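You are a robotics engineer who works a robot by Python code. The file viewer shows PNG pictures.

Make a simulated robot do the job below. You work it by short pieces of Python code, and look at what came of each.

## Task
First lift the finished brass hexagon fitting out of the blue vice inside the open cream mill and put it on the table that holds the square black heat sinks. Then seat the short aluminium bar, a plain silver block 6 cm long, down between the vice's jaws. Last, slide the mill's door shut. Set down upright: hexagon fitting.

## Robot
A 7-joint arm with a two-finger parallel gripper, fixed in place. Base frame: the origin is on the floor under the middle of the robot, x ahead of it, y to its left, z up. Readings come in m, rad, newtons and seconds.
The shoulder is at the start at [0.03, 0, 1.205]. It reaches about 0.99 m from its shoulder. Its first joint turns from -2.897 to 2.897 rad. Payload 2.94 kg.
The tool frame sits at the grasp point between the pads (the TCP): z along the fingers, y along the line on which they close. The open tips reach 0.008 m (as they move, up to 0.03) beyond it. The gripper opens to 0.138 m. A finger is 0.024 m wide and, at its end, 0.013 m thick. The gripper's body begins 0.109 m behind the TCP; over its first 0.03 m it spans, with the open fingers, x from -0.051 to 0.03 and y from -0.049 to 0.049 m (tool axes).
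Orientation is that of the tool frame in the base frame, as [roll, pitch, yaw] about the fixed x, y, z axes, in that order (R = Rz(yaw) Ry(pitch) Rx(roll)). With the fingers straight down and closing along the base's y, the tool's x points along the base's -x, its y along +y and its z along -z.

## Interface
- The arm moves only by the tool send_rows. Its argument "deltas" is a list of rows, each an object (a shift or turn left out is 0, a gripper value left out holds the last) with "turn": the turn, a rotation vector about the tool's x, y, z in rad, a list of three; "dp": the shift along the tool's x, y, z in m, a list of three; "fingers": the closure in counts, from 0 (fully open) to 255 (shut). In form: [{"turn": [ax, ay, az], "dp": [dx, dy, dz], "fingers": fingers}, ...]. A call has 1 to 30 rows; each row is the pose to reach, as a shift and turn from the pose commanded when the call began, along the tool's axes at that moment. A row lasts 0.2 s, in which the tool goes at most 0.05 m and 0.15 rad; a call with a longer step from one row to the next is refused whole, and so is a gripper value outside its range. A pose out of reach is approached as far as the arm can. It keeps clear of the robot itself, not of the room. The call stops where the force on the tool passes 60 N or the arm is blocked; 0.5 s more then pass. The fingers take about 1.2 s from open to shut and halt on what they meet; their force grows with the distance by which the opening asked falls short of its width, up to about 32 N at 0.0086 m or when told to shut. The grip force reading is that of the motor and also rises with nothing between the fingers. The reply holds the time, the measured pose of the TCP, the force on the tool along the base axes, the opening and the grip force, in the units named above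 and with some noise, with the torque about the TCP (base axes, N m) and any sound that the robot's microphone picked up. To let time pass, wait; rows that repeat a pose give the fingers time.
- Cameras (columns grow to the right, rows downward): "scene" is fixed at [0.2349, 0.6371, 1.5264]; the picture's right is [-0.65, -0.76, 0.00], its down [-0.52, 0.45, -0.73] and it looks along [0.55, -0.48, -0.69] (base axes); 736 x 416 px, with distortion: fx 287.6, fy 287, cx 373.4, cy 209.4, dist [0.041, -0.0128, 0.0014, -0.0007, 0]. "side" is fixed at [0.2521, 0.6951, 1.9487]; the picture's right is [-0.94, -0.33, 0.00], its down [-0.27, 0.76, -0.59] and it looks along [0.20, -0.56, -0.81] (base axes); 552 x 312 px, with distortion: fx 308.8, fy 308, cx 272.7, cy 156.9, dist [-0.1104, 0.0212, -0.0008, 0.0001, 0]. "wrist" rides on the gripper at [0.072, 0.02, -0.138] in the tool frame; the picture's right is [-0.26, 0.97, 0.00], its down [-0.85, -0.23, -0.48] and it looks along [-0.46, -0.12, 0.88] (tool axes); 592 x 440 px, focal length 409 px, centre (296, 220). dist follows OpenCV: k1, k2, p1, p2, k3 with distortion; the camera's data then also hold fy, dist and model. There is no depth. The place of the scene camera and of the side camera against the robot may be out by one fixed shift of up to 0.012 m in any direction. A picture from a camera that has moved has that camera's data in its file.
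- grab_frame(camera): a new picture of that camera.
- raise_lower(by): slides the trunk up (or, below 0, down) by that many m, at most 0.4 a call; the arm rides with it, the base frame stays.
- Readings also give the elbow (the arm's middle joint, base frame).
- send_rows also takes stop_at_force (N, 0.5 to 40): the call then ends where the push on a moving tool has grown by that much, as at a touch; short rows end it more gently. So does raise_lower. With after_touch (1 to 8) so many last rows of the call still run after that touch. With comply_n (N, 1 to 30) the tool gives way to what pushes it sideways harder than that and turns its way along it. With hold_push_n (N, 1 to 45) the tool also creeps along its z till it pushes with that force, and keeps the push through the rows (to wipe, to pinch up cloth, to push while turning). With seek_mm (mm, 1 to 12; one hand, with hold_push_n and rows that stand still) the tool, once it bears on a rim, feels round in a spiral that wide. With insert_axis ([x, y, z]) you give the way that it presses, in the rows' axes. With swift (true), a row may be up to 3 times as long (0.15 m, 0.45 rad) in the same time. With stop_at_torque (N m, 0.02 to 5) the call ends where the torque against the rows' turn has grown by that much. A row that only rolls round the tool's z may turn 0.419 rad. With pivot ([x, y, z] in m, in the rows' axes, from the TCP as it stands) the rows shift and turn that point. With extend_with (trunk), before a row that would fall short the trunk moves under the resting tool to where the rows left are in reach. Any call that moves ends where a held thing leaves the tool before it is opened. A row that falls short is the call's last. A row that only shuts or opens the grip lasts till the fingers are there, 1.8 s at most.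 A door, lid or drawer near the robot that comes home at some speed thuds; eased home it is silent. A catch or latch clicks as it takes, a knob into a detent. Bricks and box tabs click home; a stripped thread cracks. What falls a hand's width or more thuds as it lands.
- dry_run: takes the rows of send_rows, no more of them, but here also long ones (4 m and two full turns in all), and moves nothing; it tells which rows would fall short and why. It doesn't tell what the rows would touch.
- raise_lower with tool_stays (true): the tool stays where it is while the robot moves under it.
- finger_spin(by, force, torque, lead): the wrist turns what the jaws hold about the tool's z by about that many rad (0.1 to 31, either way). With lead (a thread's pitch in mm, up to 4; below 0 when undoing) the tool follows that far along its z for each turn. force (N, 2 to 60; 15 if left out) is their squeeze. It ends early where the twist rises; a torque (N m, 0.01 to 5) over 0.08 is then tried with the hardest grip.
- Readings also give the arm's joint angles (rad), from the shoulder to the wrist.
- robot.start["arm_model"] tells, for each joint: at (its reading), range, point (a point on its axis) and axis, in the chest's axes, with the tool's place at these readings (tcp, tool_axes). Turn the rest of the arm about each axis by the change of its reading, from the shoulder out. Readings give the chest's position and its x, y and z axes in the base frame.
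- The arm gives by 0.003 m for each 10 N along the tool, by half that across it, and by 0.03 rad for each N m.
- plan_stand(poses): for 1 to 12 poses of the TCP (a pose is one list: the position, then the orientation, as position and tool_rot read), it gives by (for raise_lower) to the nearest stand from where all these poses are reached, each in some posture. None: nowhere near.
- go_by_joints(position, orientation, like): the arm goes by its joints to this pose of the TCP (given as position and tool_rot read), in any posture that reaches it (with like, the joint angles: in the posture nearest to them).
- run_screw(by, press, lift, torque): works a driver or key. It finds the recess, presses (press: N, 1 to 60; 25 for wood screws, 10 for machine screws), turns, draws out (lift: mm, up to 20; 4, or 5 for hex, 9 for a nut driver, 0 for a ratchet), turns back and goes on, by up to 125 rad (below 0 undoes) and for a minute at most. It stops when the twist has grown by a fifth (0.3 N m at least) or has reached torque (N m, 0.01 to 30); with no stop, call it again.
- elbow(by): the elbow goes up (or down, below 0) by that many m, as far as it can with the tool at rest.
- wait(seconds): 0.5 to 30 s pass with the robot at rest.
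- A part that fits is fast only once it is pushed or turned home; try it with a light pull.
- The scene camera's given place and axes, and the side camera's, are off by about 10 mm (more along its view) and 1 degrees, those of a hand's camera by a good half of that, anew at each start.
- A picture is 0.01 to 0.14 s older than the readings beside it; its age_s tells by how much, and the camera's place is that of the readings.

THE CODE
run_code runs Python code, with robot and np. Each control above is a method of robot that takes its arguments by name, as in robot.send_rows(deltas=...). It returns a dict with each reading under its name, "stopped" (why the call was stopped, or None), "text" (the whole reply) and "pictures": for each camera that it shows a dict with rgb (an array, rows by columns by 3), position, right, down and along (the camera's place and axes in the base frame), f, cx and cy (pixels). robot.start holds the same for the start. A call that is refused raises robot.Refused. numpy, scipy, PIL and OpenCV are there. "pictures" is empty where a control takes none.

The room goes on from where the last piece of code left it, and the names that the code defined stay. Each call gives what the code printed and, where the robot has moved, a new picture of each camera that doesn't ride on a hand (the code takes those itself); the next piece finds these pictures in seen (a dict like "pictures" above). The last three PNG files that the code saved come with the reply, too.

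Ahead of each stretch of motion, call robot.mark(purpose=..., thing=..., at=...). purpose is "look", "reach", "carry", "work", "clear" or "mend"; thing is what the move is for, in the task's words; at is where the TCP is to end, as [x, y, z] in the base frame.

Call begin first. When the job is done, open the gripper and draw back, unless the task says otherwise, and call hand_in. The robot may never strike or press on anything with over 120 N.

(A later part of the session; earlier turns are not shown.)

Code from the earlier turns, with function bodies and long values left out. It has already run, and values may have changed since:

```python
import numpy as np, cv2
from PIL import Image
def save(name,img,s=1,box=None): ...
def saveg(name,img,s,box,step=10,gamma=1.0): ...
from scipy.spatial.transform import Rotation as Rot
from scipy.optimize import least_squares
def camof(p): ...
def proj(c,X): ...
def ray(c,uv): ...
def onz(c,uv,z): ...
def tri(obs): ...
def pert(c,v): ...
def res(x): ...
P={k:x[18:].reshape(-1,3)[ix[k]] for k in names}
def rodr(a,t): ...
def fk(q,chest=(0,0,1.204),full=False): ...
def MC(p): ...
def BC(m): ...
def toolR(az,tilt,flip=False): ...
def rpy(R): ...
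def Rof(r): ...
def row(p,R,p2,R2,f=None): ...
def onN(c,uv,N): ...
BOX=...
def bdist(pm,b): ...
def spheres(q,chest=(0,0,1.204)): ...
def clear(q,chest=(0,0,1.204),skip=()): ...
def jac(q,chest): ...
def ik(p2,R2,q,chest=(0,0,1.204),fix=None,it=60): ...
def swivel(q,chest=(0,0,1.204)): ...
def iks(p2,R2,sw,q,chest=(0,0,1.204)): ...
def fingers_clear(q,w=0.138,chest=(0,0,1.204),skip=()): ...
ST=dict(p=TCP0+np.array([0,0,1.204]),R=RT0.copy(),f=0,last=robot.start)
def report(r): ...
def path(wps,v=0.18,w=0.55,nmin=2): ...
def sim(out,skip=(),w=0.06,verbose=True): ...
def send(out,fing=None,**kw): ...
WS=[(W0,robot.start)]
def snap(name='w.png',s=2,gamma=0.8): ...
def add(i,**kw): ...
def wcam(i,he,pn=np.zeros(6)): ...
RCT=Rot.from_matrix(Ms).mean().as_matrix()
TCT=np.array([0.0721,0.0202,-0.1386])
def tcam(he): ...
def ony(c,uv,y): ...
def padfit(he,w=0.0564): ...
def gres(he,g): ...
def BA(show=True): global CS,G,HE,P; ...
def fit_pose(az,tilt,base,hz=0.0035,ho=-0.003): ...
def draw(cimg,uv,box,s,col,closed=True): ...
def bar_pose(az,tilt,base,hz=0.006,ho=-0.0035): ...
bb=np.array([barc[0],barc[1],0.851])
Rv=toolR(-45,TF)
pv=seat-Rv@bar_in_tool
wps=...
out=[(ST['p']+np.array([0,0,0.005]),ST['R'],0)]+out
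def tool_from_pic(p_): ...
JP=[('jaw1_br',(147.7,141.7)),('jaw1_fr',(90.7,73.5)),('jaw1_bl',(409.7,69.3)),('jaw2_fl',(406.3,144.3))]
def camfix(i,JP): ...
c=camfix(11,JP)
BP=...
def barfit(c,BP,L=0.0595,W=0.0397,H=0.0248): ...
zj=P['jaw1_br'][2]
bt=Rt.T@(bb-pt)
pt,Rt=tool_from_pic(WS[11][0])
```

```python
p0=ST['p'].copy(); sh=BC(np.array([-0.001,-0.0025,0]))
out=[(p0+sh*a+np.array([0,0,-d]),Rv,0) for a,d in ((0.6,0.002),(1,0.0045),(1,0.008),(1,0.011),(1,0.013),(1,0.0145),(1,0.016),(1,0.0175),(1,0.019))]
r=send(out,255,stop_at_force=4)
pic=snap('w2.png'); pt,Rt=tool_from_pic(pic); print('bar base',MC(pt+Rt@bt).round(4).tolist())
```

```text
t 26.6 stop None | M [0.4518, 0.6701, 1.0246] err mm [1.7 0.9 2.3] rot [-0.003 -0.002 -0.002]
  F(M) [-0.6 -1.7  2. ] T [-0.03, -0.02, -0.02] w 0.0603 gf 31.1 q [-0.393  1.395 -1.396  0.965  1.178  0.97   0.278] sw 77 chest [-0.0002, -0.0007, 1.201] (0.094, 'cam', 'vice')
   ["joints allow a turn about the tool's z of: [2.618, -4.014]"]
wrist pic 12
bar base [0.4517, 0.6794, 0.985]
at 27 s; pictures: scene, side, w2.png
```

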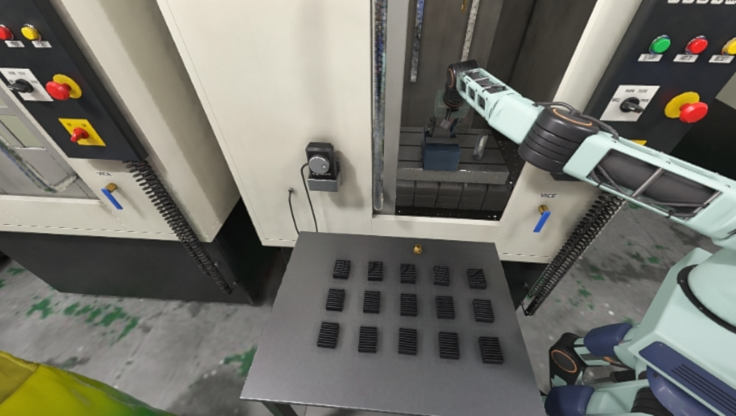

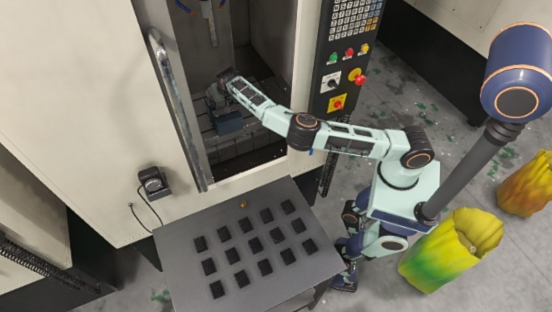

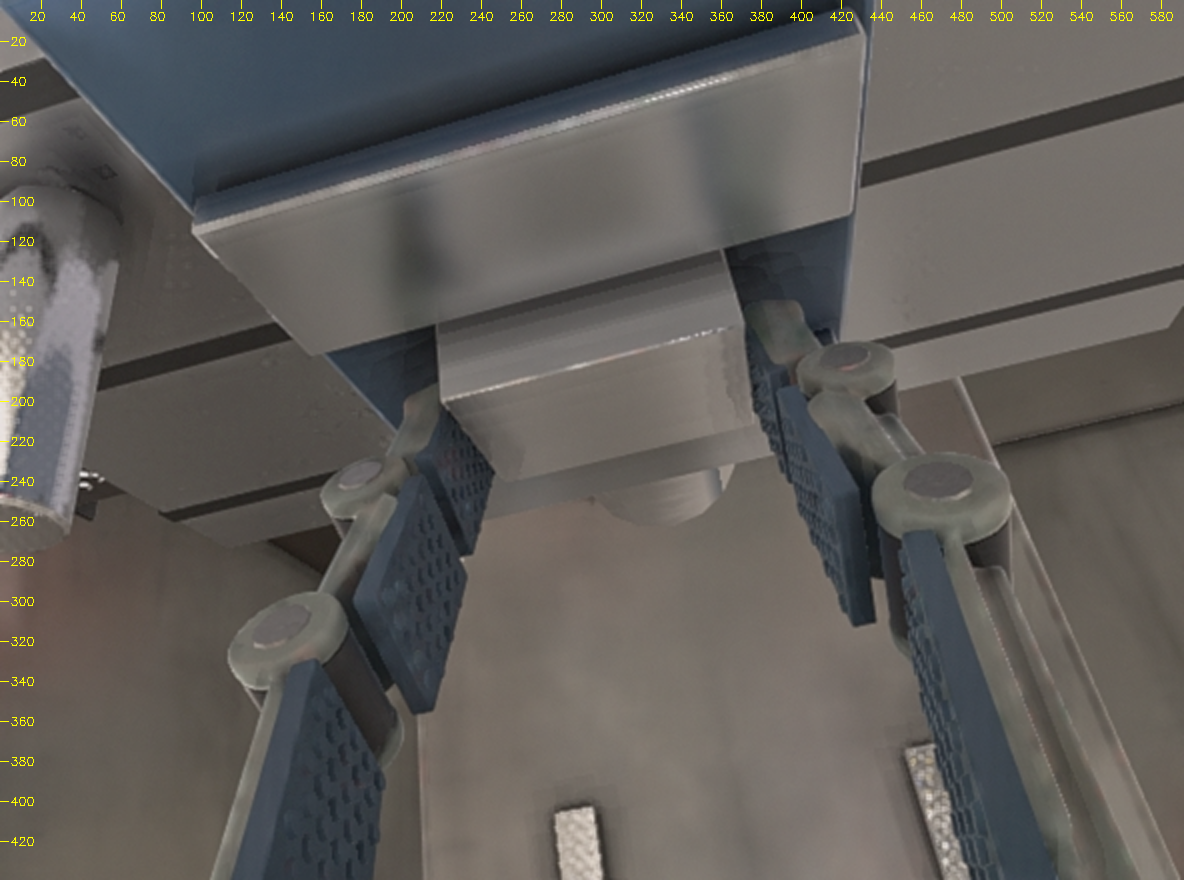

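```python
def vline(obs):
    A=[];b=[]
    for c,uv in obs:
        d=MC(ray(c,uv))[:2]; d/=np.linalg.norm(d); n=np.array([-d[1],d[0]]); A.append(n); b.append(n@MC(c['C'])[:2])
    A,b=np.array(A),np.array(b); x=np.linalg.lstsq(A,b,rcond=None)[0]; return x,A@x-b
print(vline([(CS['s'],(378.3,150)),(CS['s'],(379.5,50)),(CS['d'],(172.5,92)),(CS['d'],(190,147)),(CS[8],(380.5,420)),(CS[1],(580,85))]))
print('standoff',MC(tri([(CS[8],np.array((271,381))),(CS[1],np.array((482,129))),(CS[0],np.array((468,256)))])[0]))
qv=np.array(ST['last']['joint angles'])
def simpath(wps,w=0.06,skip=(),v=0.16,verbose=False):
    out,_=path(wps,v=v); r=ST['last']; q=np.array(r['joint angles']); ch=r['chest position']; L=[]
    for o in out:
        q,e=ik(o[0],o[1],q,ch); L.append((o[0],q.copy(),e))
    return out,L
def hand_pose(U,N,z,az,tilt,depth=0.012):
    R=toolR(az,tilt); return BC([U,N,z])-R[:,2]*depth,R
for az in (-45,-55):
  for tilt in (50,60,75):
    for z in (1.04,1.12,1.25):
        ph,Rh=hand_pose(0.652,0.32,z,az,tilt); h=np.array([np.cos(np.radians(az)),np.sin(np.radians(az)),0])
        out,L=simpath([(ST['p']+[0,0,0.05],Rv),(BC([0.455,0.5,1.09]),toolR(-45,38)),(BC([0.49,0.27,z]),toolR(az,tilt-5)),(ph-h*0.08,Rh),(ph,Rh)])
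        q=L[-1][1]; qs=[q]
        for d in np.linspace(0,0.36,13)[1:]:
            q,e=ik(ph+BC(np.array([-d,0,0])),Rh,q); qs.append(q)
        qs=np.array(qs); qa=np.array([l[1] for l in L])
        print(az,tilt,z,'start',qs[0],'end',qs[-1],'minq6',np.abs(qa[:,5]).min().round(2),np.abs(qs[:,5]).min().round(2),'maxq4',qa[:,3].max().round(2),min(clear(q,skip=('handle','door')) for q in qs))
```

```text
(array([0.653, 0.307]), array([ 0.001,  0.002, -0.003,  0.   ,  0.001, -0.002]))
standoff [0.654 0.4   0.951]
-45 50 1.04 start [-1.209  1.601 -1.683  1.126  0.937  1.123  1.011] end [-1.723  1.265 -1.53   2.517  1.388  0.428  0.041] minq6 0.84 0.43 maxq4 1.9 (0.099, 'hand', 'panel')
-45 50 1.12 start [-1.186  1.496 -1.755  1.077  0.905  1.217  0.947] end [-1.771  1.262 -1.821  2.468  1.096  0.61   0.118] minq6 0.87 0.61 maxq4 1.86 (0.099, 'hand', 'panel')
-45 50 1.25 start [-1.076  1.312 -1.854  0.829  0.858  1.421  0.906] end [-1.754  1.205 -2.167  2.265  0.803  0.878  0.129] minq6 0.88 0.88 maxq4 1.76 (0.099, 'hand', 'panel')
-45 60 1.04 start [-1.256  1.721 -1.754  1.145  0.887  1.082  1.114] end [-1.809  1.418 -1.431  2.537  1.422  0.325  0.2  ] minq6 0.79 0.32 maxq4 1.92 (0.111, 'hand', 'panel')
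-45 60 1.12 start [-1.242  1.613 -1.823  1.128  0.863  1.148  1.022] end [-1.845  1.397 -1.73   2.522  1.152  0.483  0.218] minq6 0.84 0.48 maxq4 1.9 (0.111, 'hand', 'panel')
-45 60 1.25 start [-1.162  1.425 -1.932  0.957  0.818  1.305  0.928] end [-1.817  1.331 -2.124  2.36   0.847  0.725  0.174] minq6 0.87 0.72 maxq4 1.8 (0.111, 'hand', 'panel')
-45 75 1.04 start [-1.279  1.905 -1.862  1.12   0.789  1.07   1.302] end [-1.97   1.808 -1.31   2.507  1.293  0.376  0.651] minq6 0.71 0.38 maxq4 1.94 (0.106, 'cam', 'sinks')
-45 75 1.12 start [-1.278  1.801 -1.921  1.157  0.786  1.088  1.169] end [-1.938  1.679 -1.567  2.551  1.178  0.39   0.472] minq6 0.77 0.39 maxq4 1.94 (0.124, 'hand', 'panel')
-45 75 1.25 start [-1.23   1.613 -2.032  1.083  0.763  1.168  1.007] end [-1.883  1.534 -2.001  2.475  0.92   0.512  0.285] minq6 0.84 0.51 maxq4 1.86 (0.124, 'hand', 'panel')
-55 50 1.04 start [-1.075  1.602 -1.719  0.852  0.873  1.344  1.251] end [-1.694  1.457 -1.586  2.402  1.166  0.665  0.418] minq6 0.87 0.66 maxq4 1.81 (0.11, 'hand', 'panel')
-55 50 1.12 start [-1.043  1.494 -1.778  0.786  0.852  1.44   1.188] end [-1.7    1.398 -1.823  2.357  0.976  0.79   0.389] minq6 0.87 0.79 maxq4 1.77 (0.11, 'hand', 'panel')
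-55 50 1.25 start [-0.739  1.257 -1.811  0.155  0.863  1.767  1.282] end [ 0.519  1.064 -1.157 -1.782  1.359  2.356  1.974] minq6 0.88 1.77 maxq4 1.71 (-0.09, 'elbow', 'panel')
-55 60 1.04 start [-1.103  1.697 -1.792  0.835  0.806  1.336  1.339] end [-1.784  1.643 -1.526  2.406  1.148  0.635  0.592] minq6 0.85 0.63 maxq4 1.83 (0.123, 'hand', 'panel')
-55 60 1.12 start [-1.088  1.59  -1.851  0.813  0.791  1.402  1.247] end [-1.769  1.562 -1.763  2.392  0.988  0.719  0.505] minq6 0.86 0.72 maxq4 1.8 (0.123, 'hand', 'panel')
-55 60 1.25 start [-0.63   1.273 -1.876 -0.148  0.829  1.835  1.43 ] end [ 0.462  1.037 -1.279 -1.859  1.273  2.373  2.031] minq6 0.87 1.84 maxq4 1.74 (-0.08, 'elbow', 'panel')
-55 75 1.04 start [-1.098  1.833 -1.901  0.755  0.691  1.367  1.488] end [-1.922  1.965 -1.432  2.365  1.076  0.686  0.891] minq6 0.8 0.69 maxq4 1.84 (0.106, 'cam', 'sinks')
-55 75 1.12 start [-1.112  1.739 -1.953  0.808  0.69   1.377  1.358] end [-1.862  1.849 -1.654  2.404  0.98   0.683  0.722] minq6 0.83 0.68 maxq4 1.83 (0.136, 'hand', 'panel')
-55 75 1.25 start [-1.053  1.547 -2.049  0.698  0.677  1.467  1.209] end [-1.766  1.66  -2.013  2.336  0.783  0.731  0.514] minq6 0.86 0.73 maxq4 1.78 (0.136, 'hand', 'panel')
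at 27 s; pictures: none, as the robot has not moved
```

```python
BOX['handle']=([0.641,0.296,0.94],[0.666,0.322,1.58])
for az,tilt,z in [(-45,55,1.12),(-48,55,1.14),(-52,55,1.12),(-50,50,1.16)]:
    ph,Rh=hand_pose(0.653,0.309,z,az,tilt); h=np.array([np.cos(np.radians(az)),np.sin(np.radians(az)),0])
    wps=[(ST['p']+BC(np.array([0,-0.015,0.045])),Rv),(BC([0.455,0.52,1.10]),toolR(-45,38)),(BC([0.49,0.32,z]),toolR(az,tilt-6)),(BC([0.575,0.225,z+0.005]),Rh),(ph-h*0.065,Rh),(ph,Rh)]
    wps+=[(ph+BC(np.array([-d,0,0])),Rh) for d in (0.1,0.2,0.3,0.34,0.37)]
    print(az,tilt,z,robot.dry_run(deltas=[row(ST['p'],ST['R'],a,b) for a,b in wps])['text'])
```

```text
-45 55 1.12 every row is in reach
-48 55 1.14 every row is in reach
-52 55 1.12 every row is in reach
-50 50 1.16 every row is in reach
at 27 s; pictures: scene, side
```

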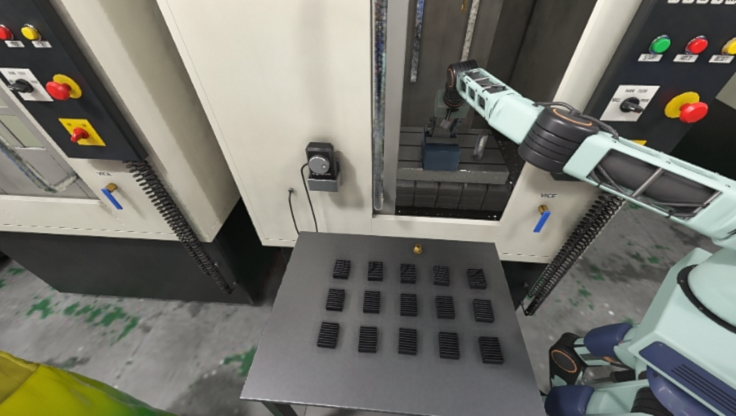

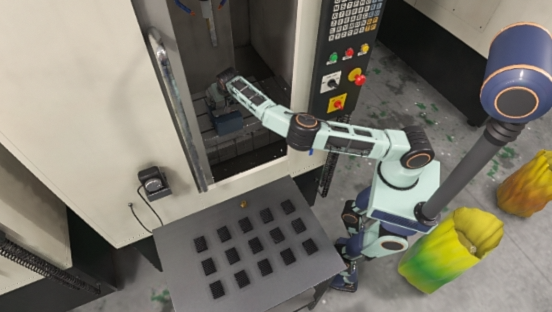

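```python
pc=ST['p']+BC(np.array([0,-0.055,0.062]))
robot.mark(purpose='clear',thing='short aluminium bar',at=pc.tolist())
r=send([(ST['p'],Rv,0)],112)
out,_=path([(ST['p']+BC(np.array([0,-0.016,0.032])),Rv),(pc,Rv)],v=0.12)
r=send(out,112)
snap('w2.png')
```

```text
t 27.3 stop None | M [0.4508, 0.6693, 1.0236] err mm [0.7 0.2 1.3] rot [-0.001 -0.001  0.004]
  F(M) [0.3 0.  0.2] T [0.0, 0.01, 0.01] w 0.077 gf 0.0 q [-0.393  1.4   -1.398  0.962  1.175  0.97   0.293] sw 77 chest [-0.0002, -0.0007, 1.2009] (0.092, 'cam', 'vice')
   ['mean force: [0.26, -0.07, 0.79]', "joints allow a turn about the tool's z of: [2.618, -4.014]"]
t 28.6 stop None | M [0.4515, 0.614, 1.087] err mm [ 1.4 -0.1  2.7] rot [ 0.001 -0.002  0.005]
  F(M) [0.6 0.8 0.1] T [0.01, -0.02, 0.04] w 0.077 gf 0.1 q [-0.576  1.299 -1.478  1.187  1.168  1.021  0.22 ] sw 77 chest [-0.0004, 0.0008, 1.2045] (0.071, 'wrist', 'head')
   ["joints allow a turn about the tool's z of: [2.793, -4.189]"]
wrist pic 13
at 29 s; pictures: scene, side, w2.png
```

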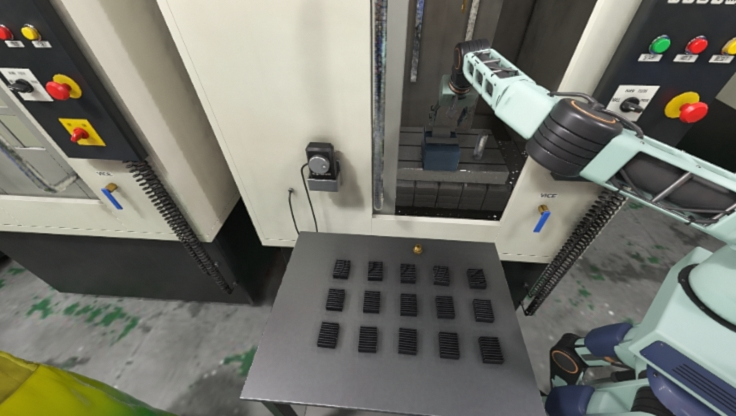

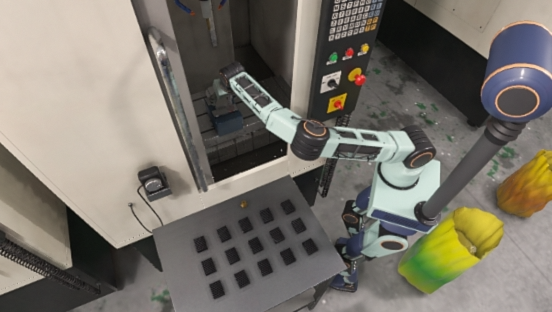

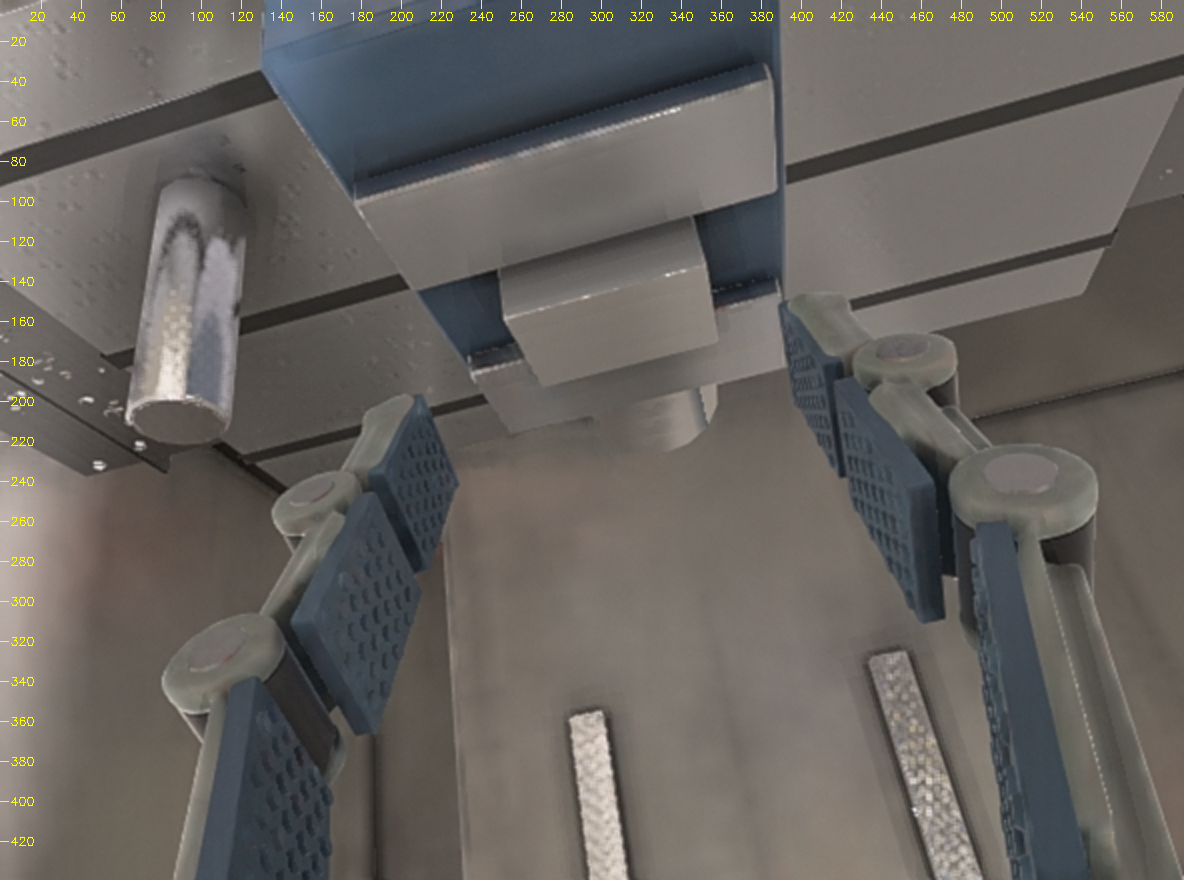

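```python
c=camfix(13,[('jaw1_br',(207.3,145.3)),('jaw1_fr',(177.5,99.5)),('jaw1_bl',(388,95)),('jaw2_fl',(389,145))])
v,f=barfit(c,[((-1,-1,1),(252,159)),((1,-1,1),(353.3,132.3)),((1,1,1),(358.5,170.3)),((-1,1,1),(271.5,193))],0.059,0.0394,0.0255); print(v.round(4).tolist(),f.round(1))
box=(170,60,400,220); s=5; im=WS[13][0]['rgb']
cimg=cv2.resize(((im[box[1]:box[3],box[0]:box[2]]/255.)**0.7*255).astype(np.uint8),None,fx=s,fy=s,interpolation=cv2.INTER_CUBIC)
for z in (0.9865,1.012): draw(cimg,proj(c,[BC([0.452+a*0.03,0.6813+b*0.02,z]) for a,b in((-1,-1),(1,-1),(1,1),(-1,1))]),np.array(box),s,(0,255,0))
Image.fromarray(cimg).save('a.png')
AZH,TH,ZH=-48,55,1.13
ph,Rh=hand_pose(0.653,0.309,ZH,AZH,TH); h=np.array([np.cos(np.radians(AZH)),np.sin(np.radians(AZH)),0])
pph=ph-h*0.062
wps=[(BC([0.462,0.50,1.105]),toolR(-45,38)),(BC([0.495,0.33,1.125]),toolR(-47,49)),(BC([0.57,0.232,1.135]),toolR(AZH,TH-1)),(pph,Rh)]
out,_=path(wps,v=0.18); print(len(out),MC(ph)); qe=sim(out,w=0.07)
```

```text
cam corr [-0.0001, -0.0003, 0.0009] [0.0004, -0.0004, 0.0] [-0.6 -0.9 -0.1  0.9  0.3 -0.2  0.5  0.3]
[0.4519, 0.6787, 0.986, -0.0083, 0.0022, -0.0018] [ 0.6  0.  -0.5 -0.2  0.6  0.3 -0.7 -0.1 -0.4  0.1 -0.1]
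15 [0.654 0.299 1.137]
[0.451 0.597 1.088] [-0.633  1.291 -1.488  1.256  1.167  1.003  0.205] 77 0.0 (0.083, 'wrist', 'head') (0.074, 'vice')
[0.455 0.561 1.095] [-0.755  1.278 -1.516  1.385  1.16   0.97   0.198] 77 0.0 (0.085, 'wrist', 'door') (0.082, 'vice')
[0.459 0.526 1.101] [-0.873  1.275 -1.549  1.493  1.151  0.942  0.208] 78 0.0 (0.086, 'wrist', 'door') (0.091, 'door')
[0.463 0.491 1.106] [-0.988  1.284 -1.583  1.585  1.139  0.921  0.234] 79 0.0 (0.083, 'hand', 'door') (0.072, 'door')
[0.468 0.455 1.111] [-1.105  1.308 -1.621  1.664  1.122  0.906  0.281] 81 0.0 (0.082, 'hand', 'door') (0.065, 'door')
[0.474 0.419 1.115] [-1.217  1.347 -1.661  1.725  1.099  0.905  0.349] 84 0.0 (0.093, 'hand', 'door') (0.059, 'door')
[0.48  0.384 1.119] [-1.318  1.396 -1.699  1.763  1.068  0.919  0.433] 87 0.0 (0.107, 'hand', 'handle') (0.054, 'door')
[0.489 0.35  1.123] [-1.403  1.448 -1.733  1.777  1.034  0.951  0.522] 91 0.0 (0.105, 'hand', 'handle') (0.059, 'door')
[0.5   0.317 1.126] [-1.471  1.495 -1.763  1.766  0.998  0.996  0.611] 94 0.0 (0.11, 'hand', 'handle') (0.075, 'door')
[0.518 0.28  1.13 ] [-1.526  1.542 -1.793  1.715  0.955  1.067  0.718] 97 0.0 (0.121, 'hand', 'handle') (0.059, 'handle')
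[0.541 0.247 1.133] [-1.548  1.577 -1.819  1.622  0.916  1.145  0.823] 100 0.0 (0.134, 'hand', 'handle') (0.05, 'handle')
[0.568 0.232 1.135] [-1.52   1.591 -1.833  1.504  0.893  1.205  0.903] 102 0.0 (0.137, 'hand', 'handle') (0.045, 'handle')
[0.599 0.232 1.136] [-1.449  1.59  -1.84   1.356  0.881  1.251  0.969] 103 0.0 (0.129, 'hand', 'handle') (0.039, 'handle')
[0.636 0.235 1.137] [-1.347  1.579 -1.847  1.151  0.869  1.314  1.054] 104 0.0 (0.124, 'hand', 'handle') (0.039, 'handle')
[0.657 0.237 1.137] [-1.281  1.568 -1.85   1.021  0.864  1.354  1.105] 104 0.0 (0.121, 'hand', 'handle') (0.046, 'handle')
at 29 s; pictures: a.png
```

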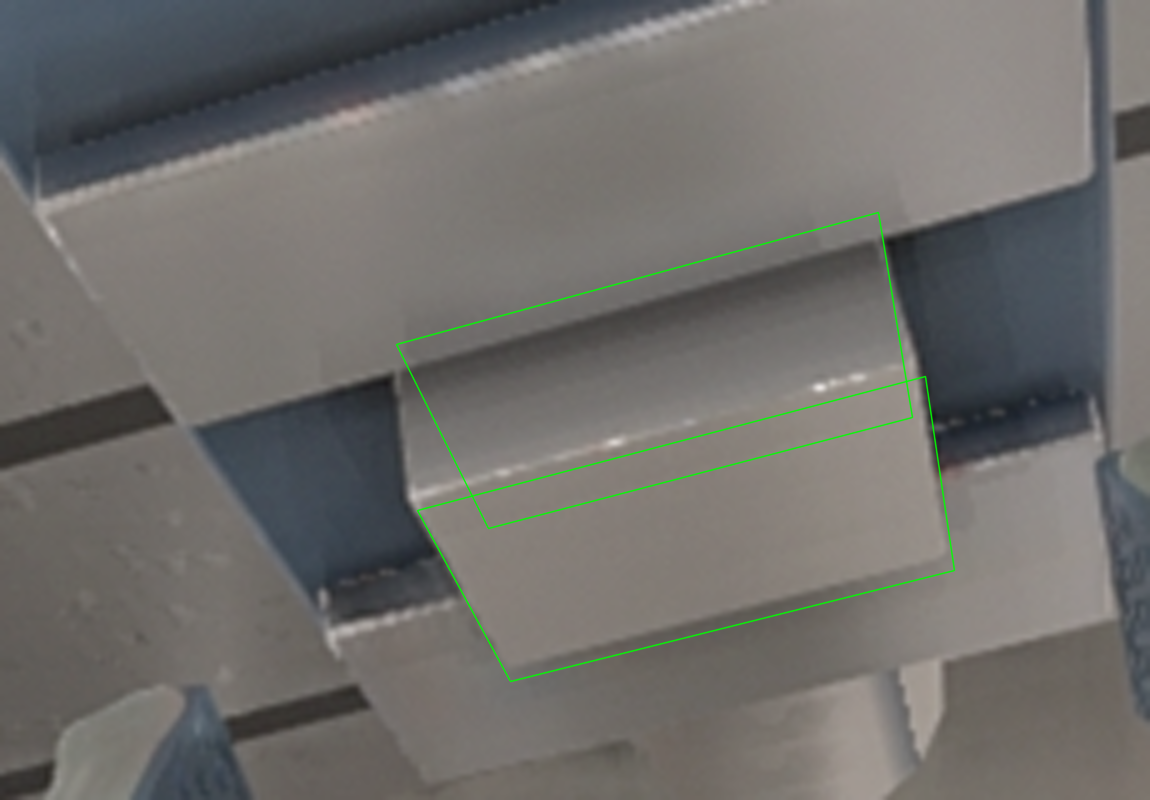

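```python
robot.mark(purpose='reach',thing="mill's door handle",at=ph.tolist())
n=len(out)
r=send(out,np.linspace(112,135,n))
snap('w2.png')
```

```text
t 32.3 stop None | M [0.6562, 0.2369, 1.1383] err mm [-0.6 -0.4  1.4] rot [ 0.006 -0.002 -0.002]
  F(M) [ 0.   1.7 -0.3] T [-0.02, 0.05, -0.02] w 0.0648 gf 0.0 q [-1.278  1.574 -1.857  1.016  0.871  1.363  1.105] sw 105 chest [0.0004, -0.0001, 1.2067] (0.121, 'hand', 'handle')
   ["joints allow a turn about the tool's z of: [1.92, -4.712]"]
wrist pic 14
at 32 s; pictures: scene, side, w2.png
```

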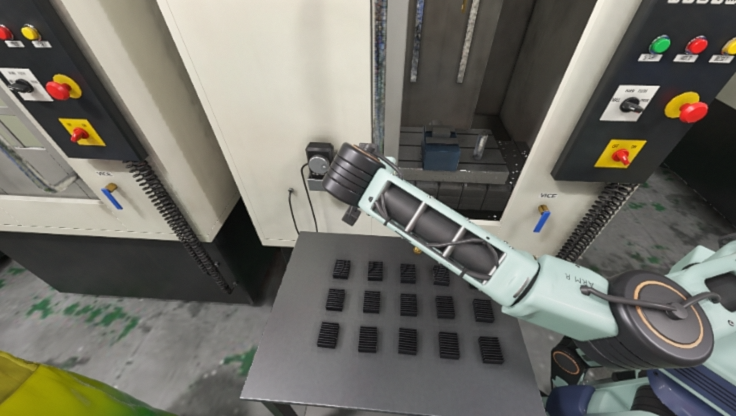

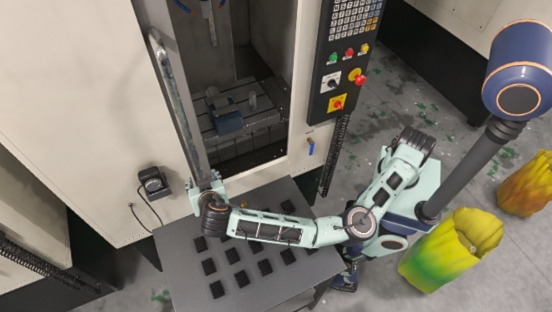

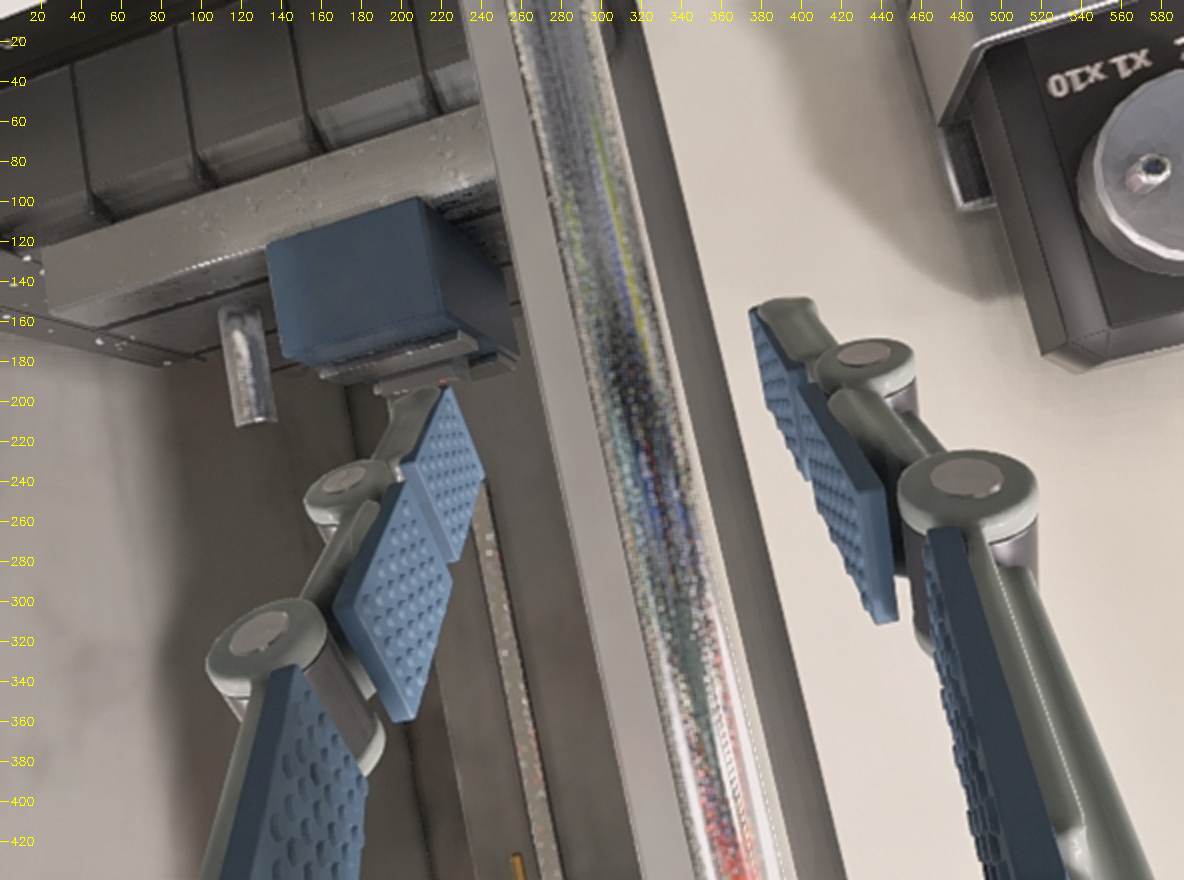

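```python
saveg('a.png',WS[14][0]['rgb'],5,(240,0,380,220),gamma=1)
saveg('b.png',WS[14][0]['rgb'],5,(280,220,420,440),gamma=1)
c=wcam(14,HE)
for z in (1.05,1.1,1.15,1.2): print(z,proj(c,[BC([0.653+d,0.309,z]) for d in(-0.012,0,0.012)]).round(1).tolist())
```

```text
1.05 [[269.8, 96.3], [289.4, 90.5], [309.4, 84.5]]
1.1 [[287.5, 178.2], [307.8, 173.0], [328.4, 167.7]]
1.15 [[306.1, 264.6], [327.1, 260.0], [348.5, 255.3]]
1.2 [[325.7, 355.6], [347.5, 351.8], [369.7, 347.9]]
at 32 s; pictures: a.png, b.png
```

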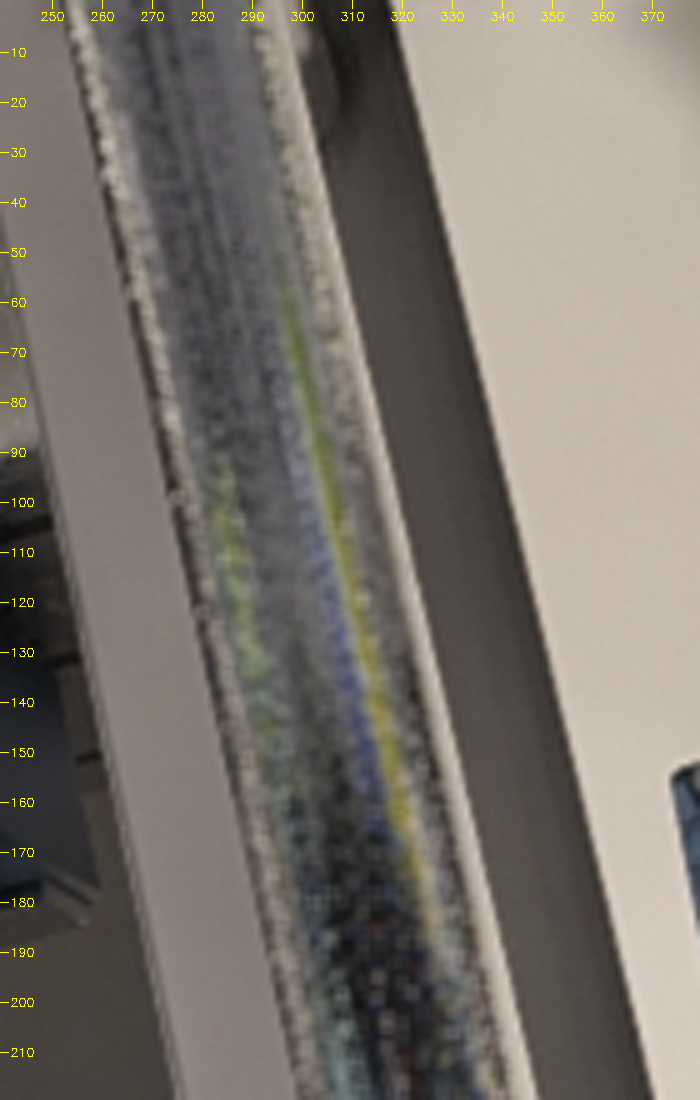

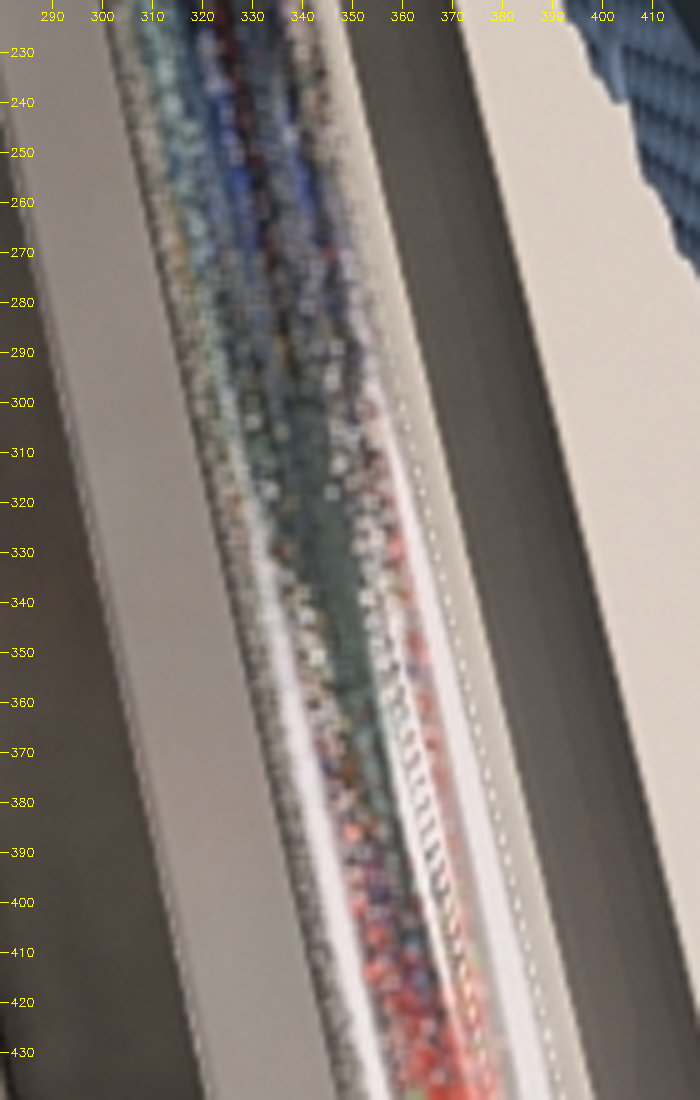

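```python
x,rr=vline([(c,(295.8,100)),(c,(323.3,220)),(c,(352.8,350)),(CS[8],(380.5,420)),(CS[8],(384.5,438)),(CS[1],(580,85))]); print(x.round(4).tolist(),rr)
a=[MC(ray(c,uv))[:2] for uv in((299,220),(347.5,220))]; ang=abs(np.arctan2(*a[0])-np.arctan2(*a[1])); print('dia',2*np.sin(ang/2)*np.linalg.norm(x-MC(c['C'])[:2]))
ph,Rh=hand_pose(x[0],x[1],ZH,AZH,TH,depth=0.010)
print(robot.dry_run(deltas=[row(ST['p'],ST['R'],ph+BC(np.array([-d,0,0])),Rh) for d in (0,0.1,0.2,0.3,0.34,0.37)])['text'])
if abs(x[0]-0.654)<0.005 and abs(x[1]-0.309)<0.007:
    robot.mark(purpose='reach',thing="mill's door handle",at=ph.tolist())
    out,_=path([(ph,Rh)],v=0.09); n=len(out)
    r=send(out,np.linspace(138,165,n))
    if r['stopped'] is None and np.linalg.norm(r['contact_force'])<4:
        r=send([(ph,Rh,0)],255)
    snap('w2.png')
```

```text
[0.6558, 0.3075] [-0.     0.     0.     0.001  0.001 -0.002]
dia 0.025995363486186824
every row is in reach
t 33.7 stop None | M [0.6573, 0.2981, 1.1366] err mm [ 1.1 -1.2  0.9] rot [ 0.004 -0.     0.002]
  F(M) [ 0.5 -0.4  0.3] T [-0.01, 0.01, -0.02] w 0.0484 gf 0.1 q [-1.178  1.597 -1.866  1.007  0.93   1.295  1.054] sw 106 chest [-0.0005, -0.0004, 1.2158] (0.06, 'hand', 'handle')
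   ["joints allow a turn about the tool's z of: [1.92, -4.712]"]
t 34.5 stop None | M [0.6549, 0.2972, 1.1379] err mm [-1.4 -2.1  2.2] rot [ 0.004 -0.     0.002]
  F(M) [-1.9  0.1  0.8] T [-0.09, 0.06, -0.06] w 0.0256 gf 31.8 q [-1.178  1.595 -1.866  1.011  0.929  1.295  1.052] sw 106 chest [-0.0006, -0.0008, 1.2156] (0.059, 'hand', 'handle')
   ['mean force: [-0.38, -0.53, 0.46]', "joints allow a turn about the tool's z of: [1.92, -4.712]"]
wrist pic 15
at 35 s; pictures: scene, side, w2.png
```

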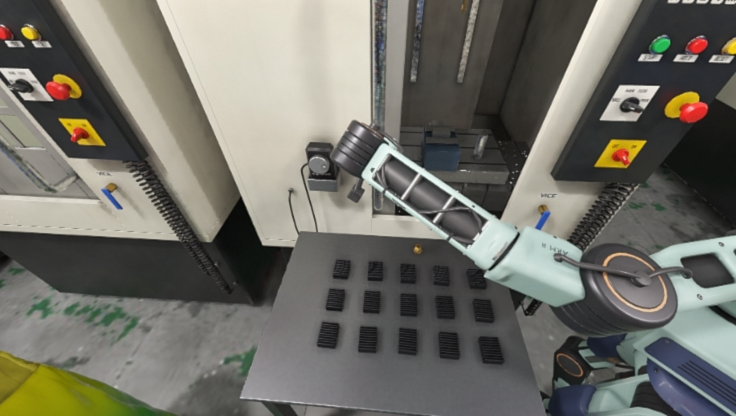

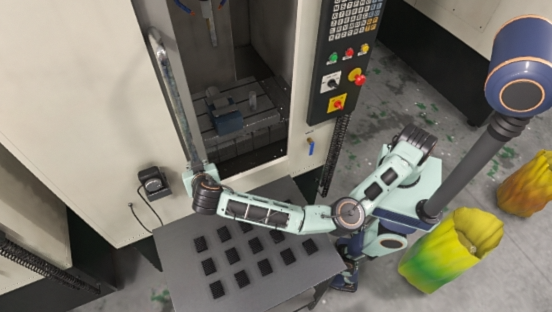

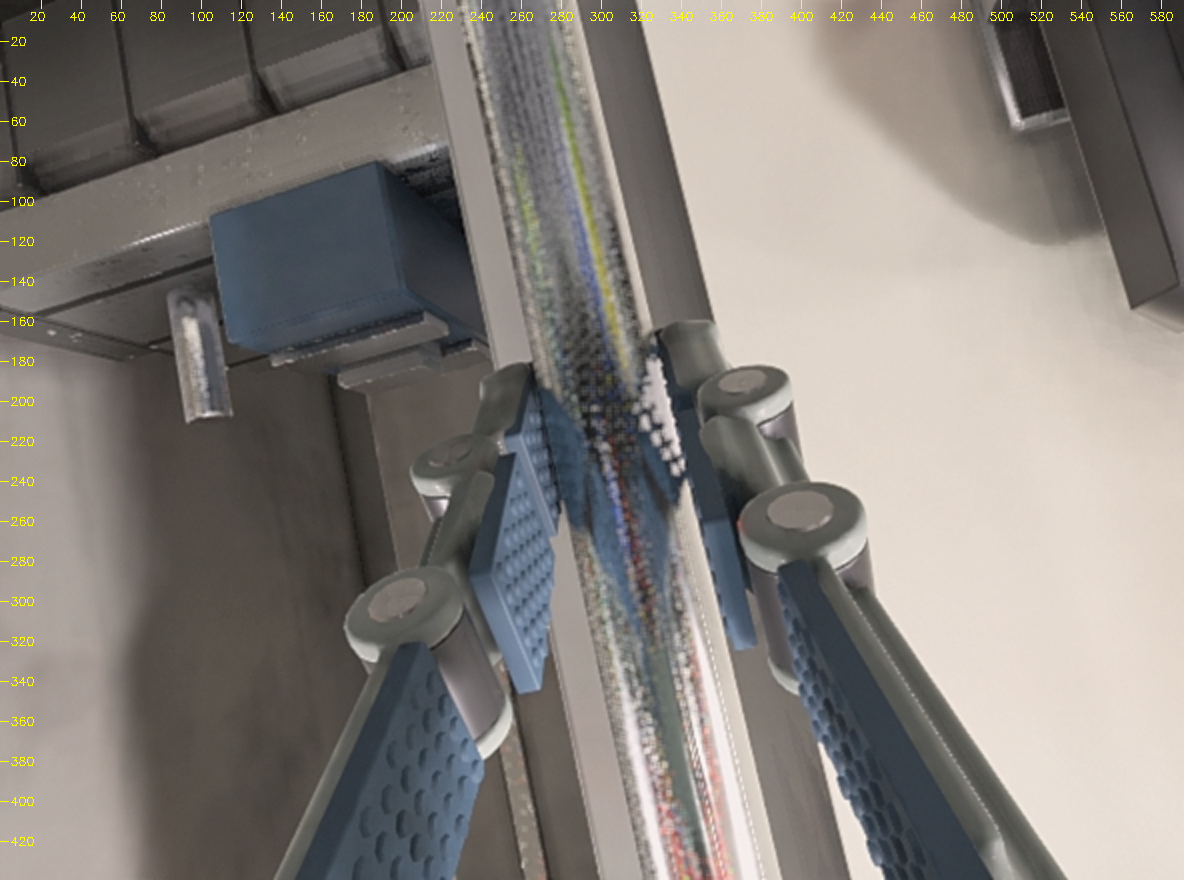

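```python
p0=ST['p'].copy(); U_=BC(np.array([1.,0,0]))
steps=np.array([0.004,0.010,0.017]+[0.023]*11+[0.018,0.012,0.006]); steps*=0.32/steps.sum()
out=[(p0-U_*d,Rh,0) for d in np.cumsum(steps)]
r_=ST['last']; q=np.array(r_['joint angles']); cl=[]
for o in out+[(p0-U_*0.37,Rh,0)]:
    q,e=ik(o[0],o[1],q,r_['chest position']); cl.append(clear(q,r_['chest position'],('handle','door')))
print(min(cl),q,MC(fk(q,r_['chest position'],True)[2][3]))
if min(cl)[0]>0.05:
    robot.mark(purpose='work',thing="mill's door",at=(p0-U_*0.35).tolist())
    r=send(out,255,comply_n=10)
    snap('w2.png')
```

```text
(0.114, 'hand', 'panel') [-1.803  1.509 -1.828  2.487  1.163  0.727  0.2  ] [ 0.237 -0.267  1.247]
t 38.4 stop None | M [0.3405, 0.2985, 1.1374] err mm [ 4.3 -0.7  1.7] rot [-0.021 -0.006 -0.008]
  F(M) [7.6 2.1 0.5] T [-0.07, -0.09, 0.34] w 0.0256 gf 32.0 q [-1.782  1.468 -1.773  2.349  1.068  0.705  0.358] sw 89 chest [0.0011, -0.0003, 1.2171] (0.147, 'hand', 'panel')
   ["joints allow a turn about the tool's z of: [2.793, -5.236]"]
wrist pic 16
at 38 s; pictures: scene, side, w2.png
```

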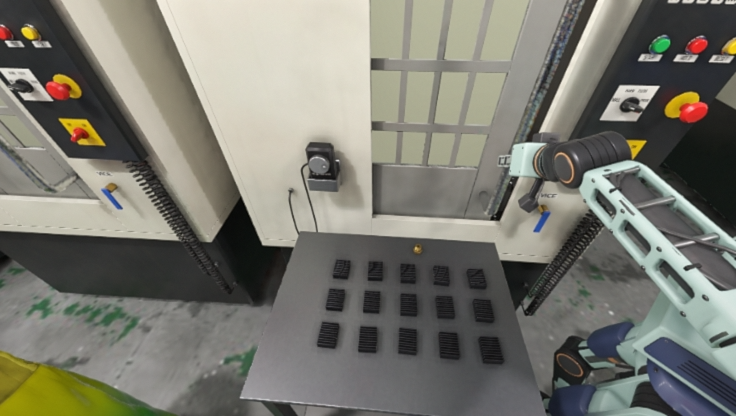

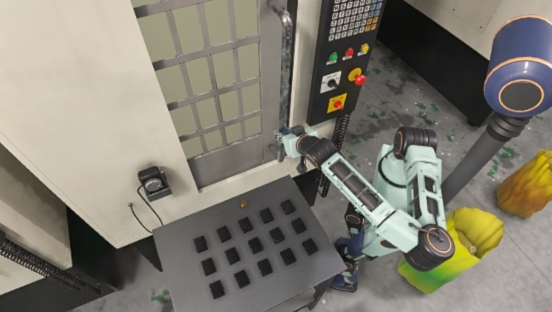

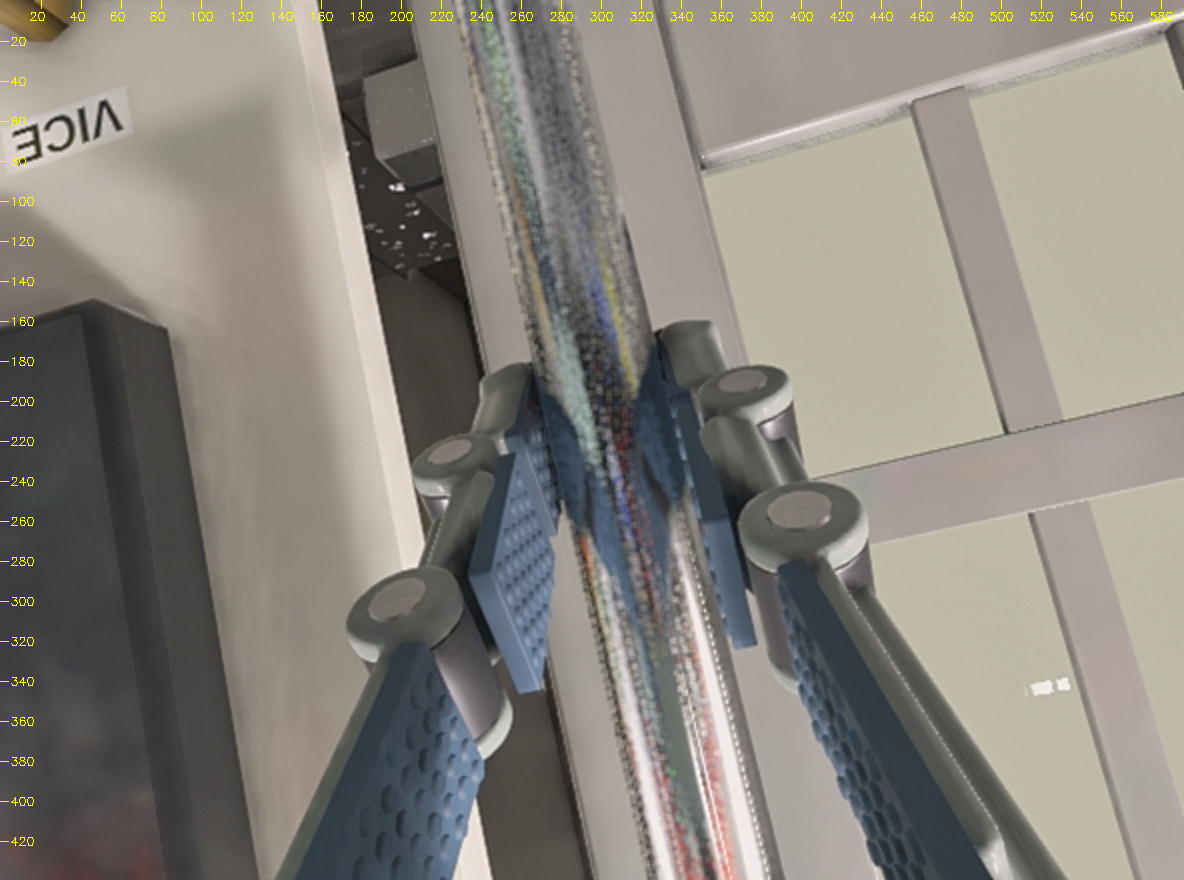

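```python
p1=ST['p'].copy()
out=[(p1-U_*d,Rh,0) for d in np.arange(1,14)*0.005]
t=robot.dry_run(deltas=[row(ST['p'],ST['R'],o[0],o[1]) for o in out])['text']; print(t)
if 'every row' in t:
    r=send(out,255,stop_at_force=16)
    snap('w2.png')
```

```text
every row is in reach
t 41.3 stop stopped in row 12: the force on the tool changed by as much as was asked; the commanded pose now lies on the row's line, as far along as the tool got | M [0.2951, 0.2992, 1.1375] err mm [0. 0. 0.] rot [0. 0. 0.]
  F(M) [ 4.7 -0.6  1.3] T [-0.02, -0.02, 0.31] w 0.0256 gf 32.0 q [-1.831  1.403 -1.791  2.482  1.094  0.623  0.251] sw 85 chest [0.0006, -0.0006, 1.2172] (0.117, 'hand', 'panel')
   ["joints allow a turn about the tool's z of: [2.967, -1.745]", 'heard: click', "stopped in row 12: the force on the tool changed by as much as was asked; the commanded pose now lies on the row's line, as far along as the tool got"]
wrist pic 17
at 41 s; pictures: scene, side, w2.png
```

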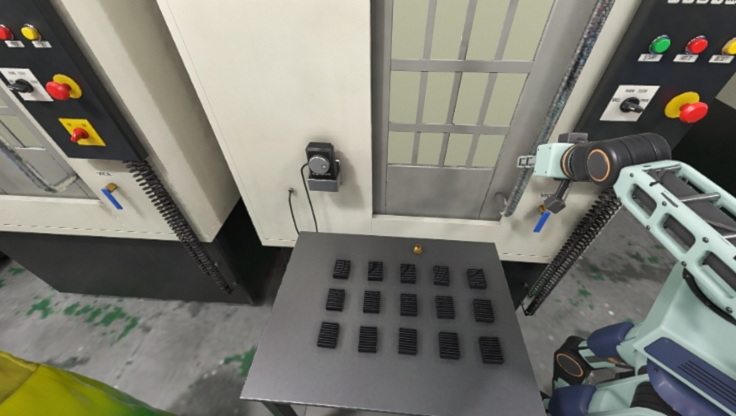

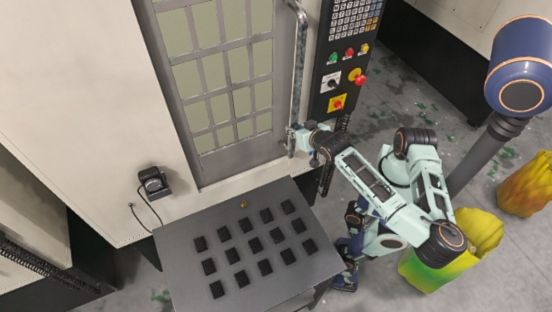

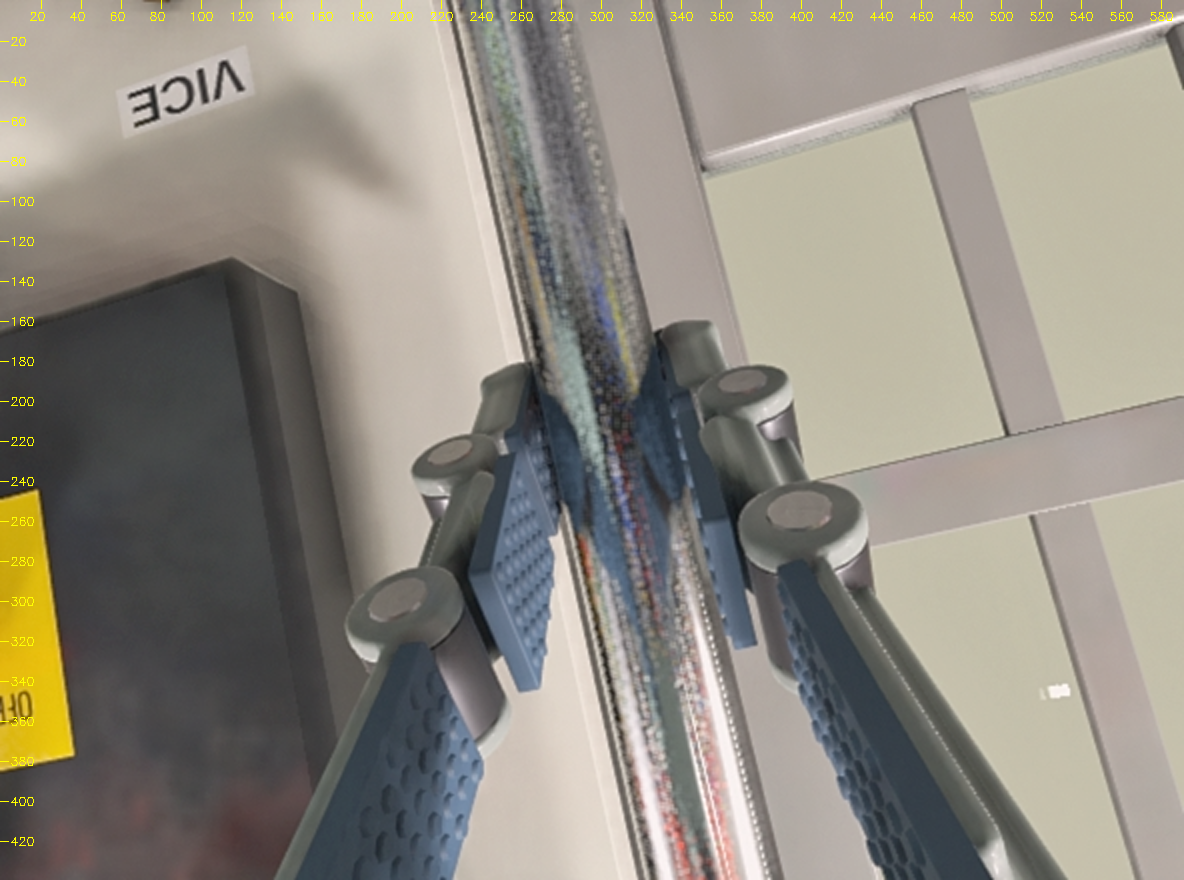

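```python
ST['R']=Rh.copy()
pe=ST['p']-Rh[:,2]*0.11+U_*0.01
t=robot.dry_run(deltas=[row(ST['p'],ST['R'],ST['p']-Rh[:,2]*0.05,Rh),row(ST['p'],ST['R'],pe,Rh)])['text']; print(t)
if 'every row' in t:
    robot.mark(purpose='clear',thing="mill's door",at=pe.tolist())
    r=send([(ST['p'],Rh,0)],150)
    out,_=path([(ST['p']-Rh[:,2]*0.055,Rh),(pe,Rh)],v=0.12); n=len(out)
    r=send(out,[150,150,150]+list(np.linspace(130,80,n-3)))
    snap('w2.png')
```

```text
every row is in reach
t 42.2 stop None | M [0.2925, 0.3003, 1.1394] err mm [-2.6  1.1  1.9] rot [-0.006 -0.002  0.   ]
  F(M) [-0.1  0.  -0.2] T [-0.03, -0.02, 0.0] w 0.0568 gf 0.1 q [-1.822  1.415 -1.794  2.473  1.08   0.641  0.274] sw 86 chest [0.0008, -0.0015, 1.2166] (0.116, 'hand', 'panel')
   ['mean force: [0.42, 0.81, -0.82]', "joints allow a turn about the tool's z of: [2.967, -1.745]"]
t 44.5 stop None | M [0.306, 0.209, 1.204] err mm [-3.8 -0.2  3.4] rot [-0.006 -0.005  0.003]
  F(M) [0.2 0.4 0. ] T [0.03, 0.0, -0.01] w 0.0952 gf 0.1 q [-1.864  1.808 -2.203  2.374  1.002  1.243  0.267] sw 120 chest [0.0001, -0.0005, 1.2151] (0.202, 'hand', 'panel')
   ["joints allow a turn about the tool's z of: [2.793, 0.0]"]
wrist pic 18
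at 44 s; pictures: scene, side, w2.png
```

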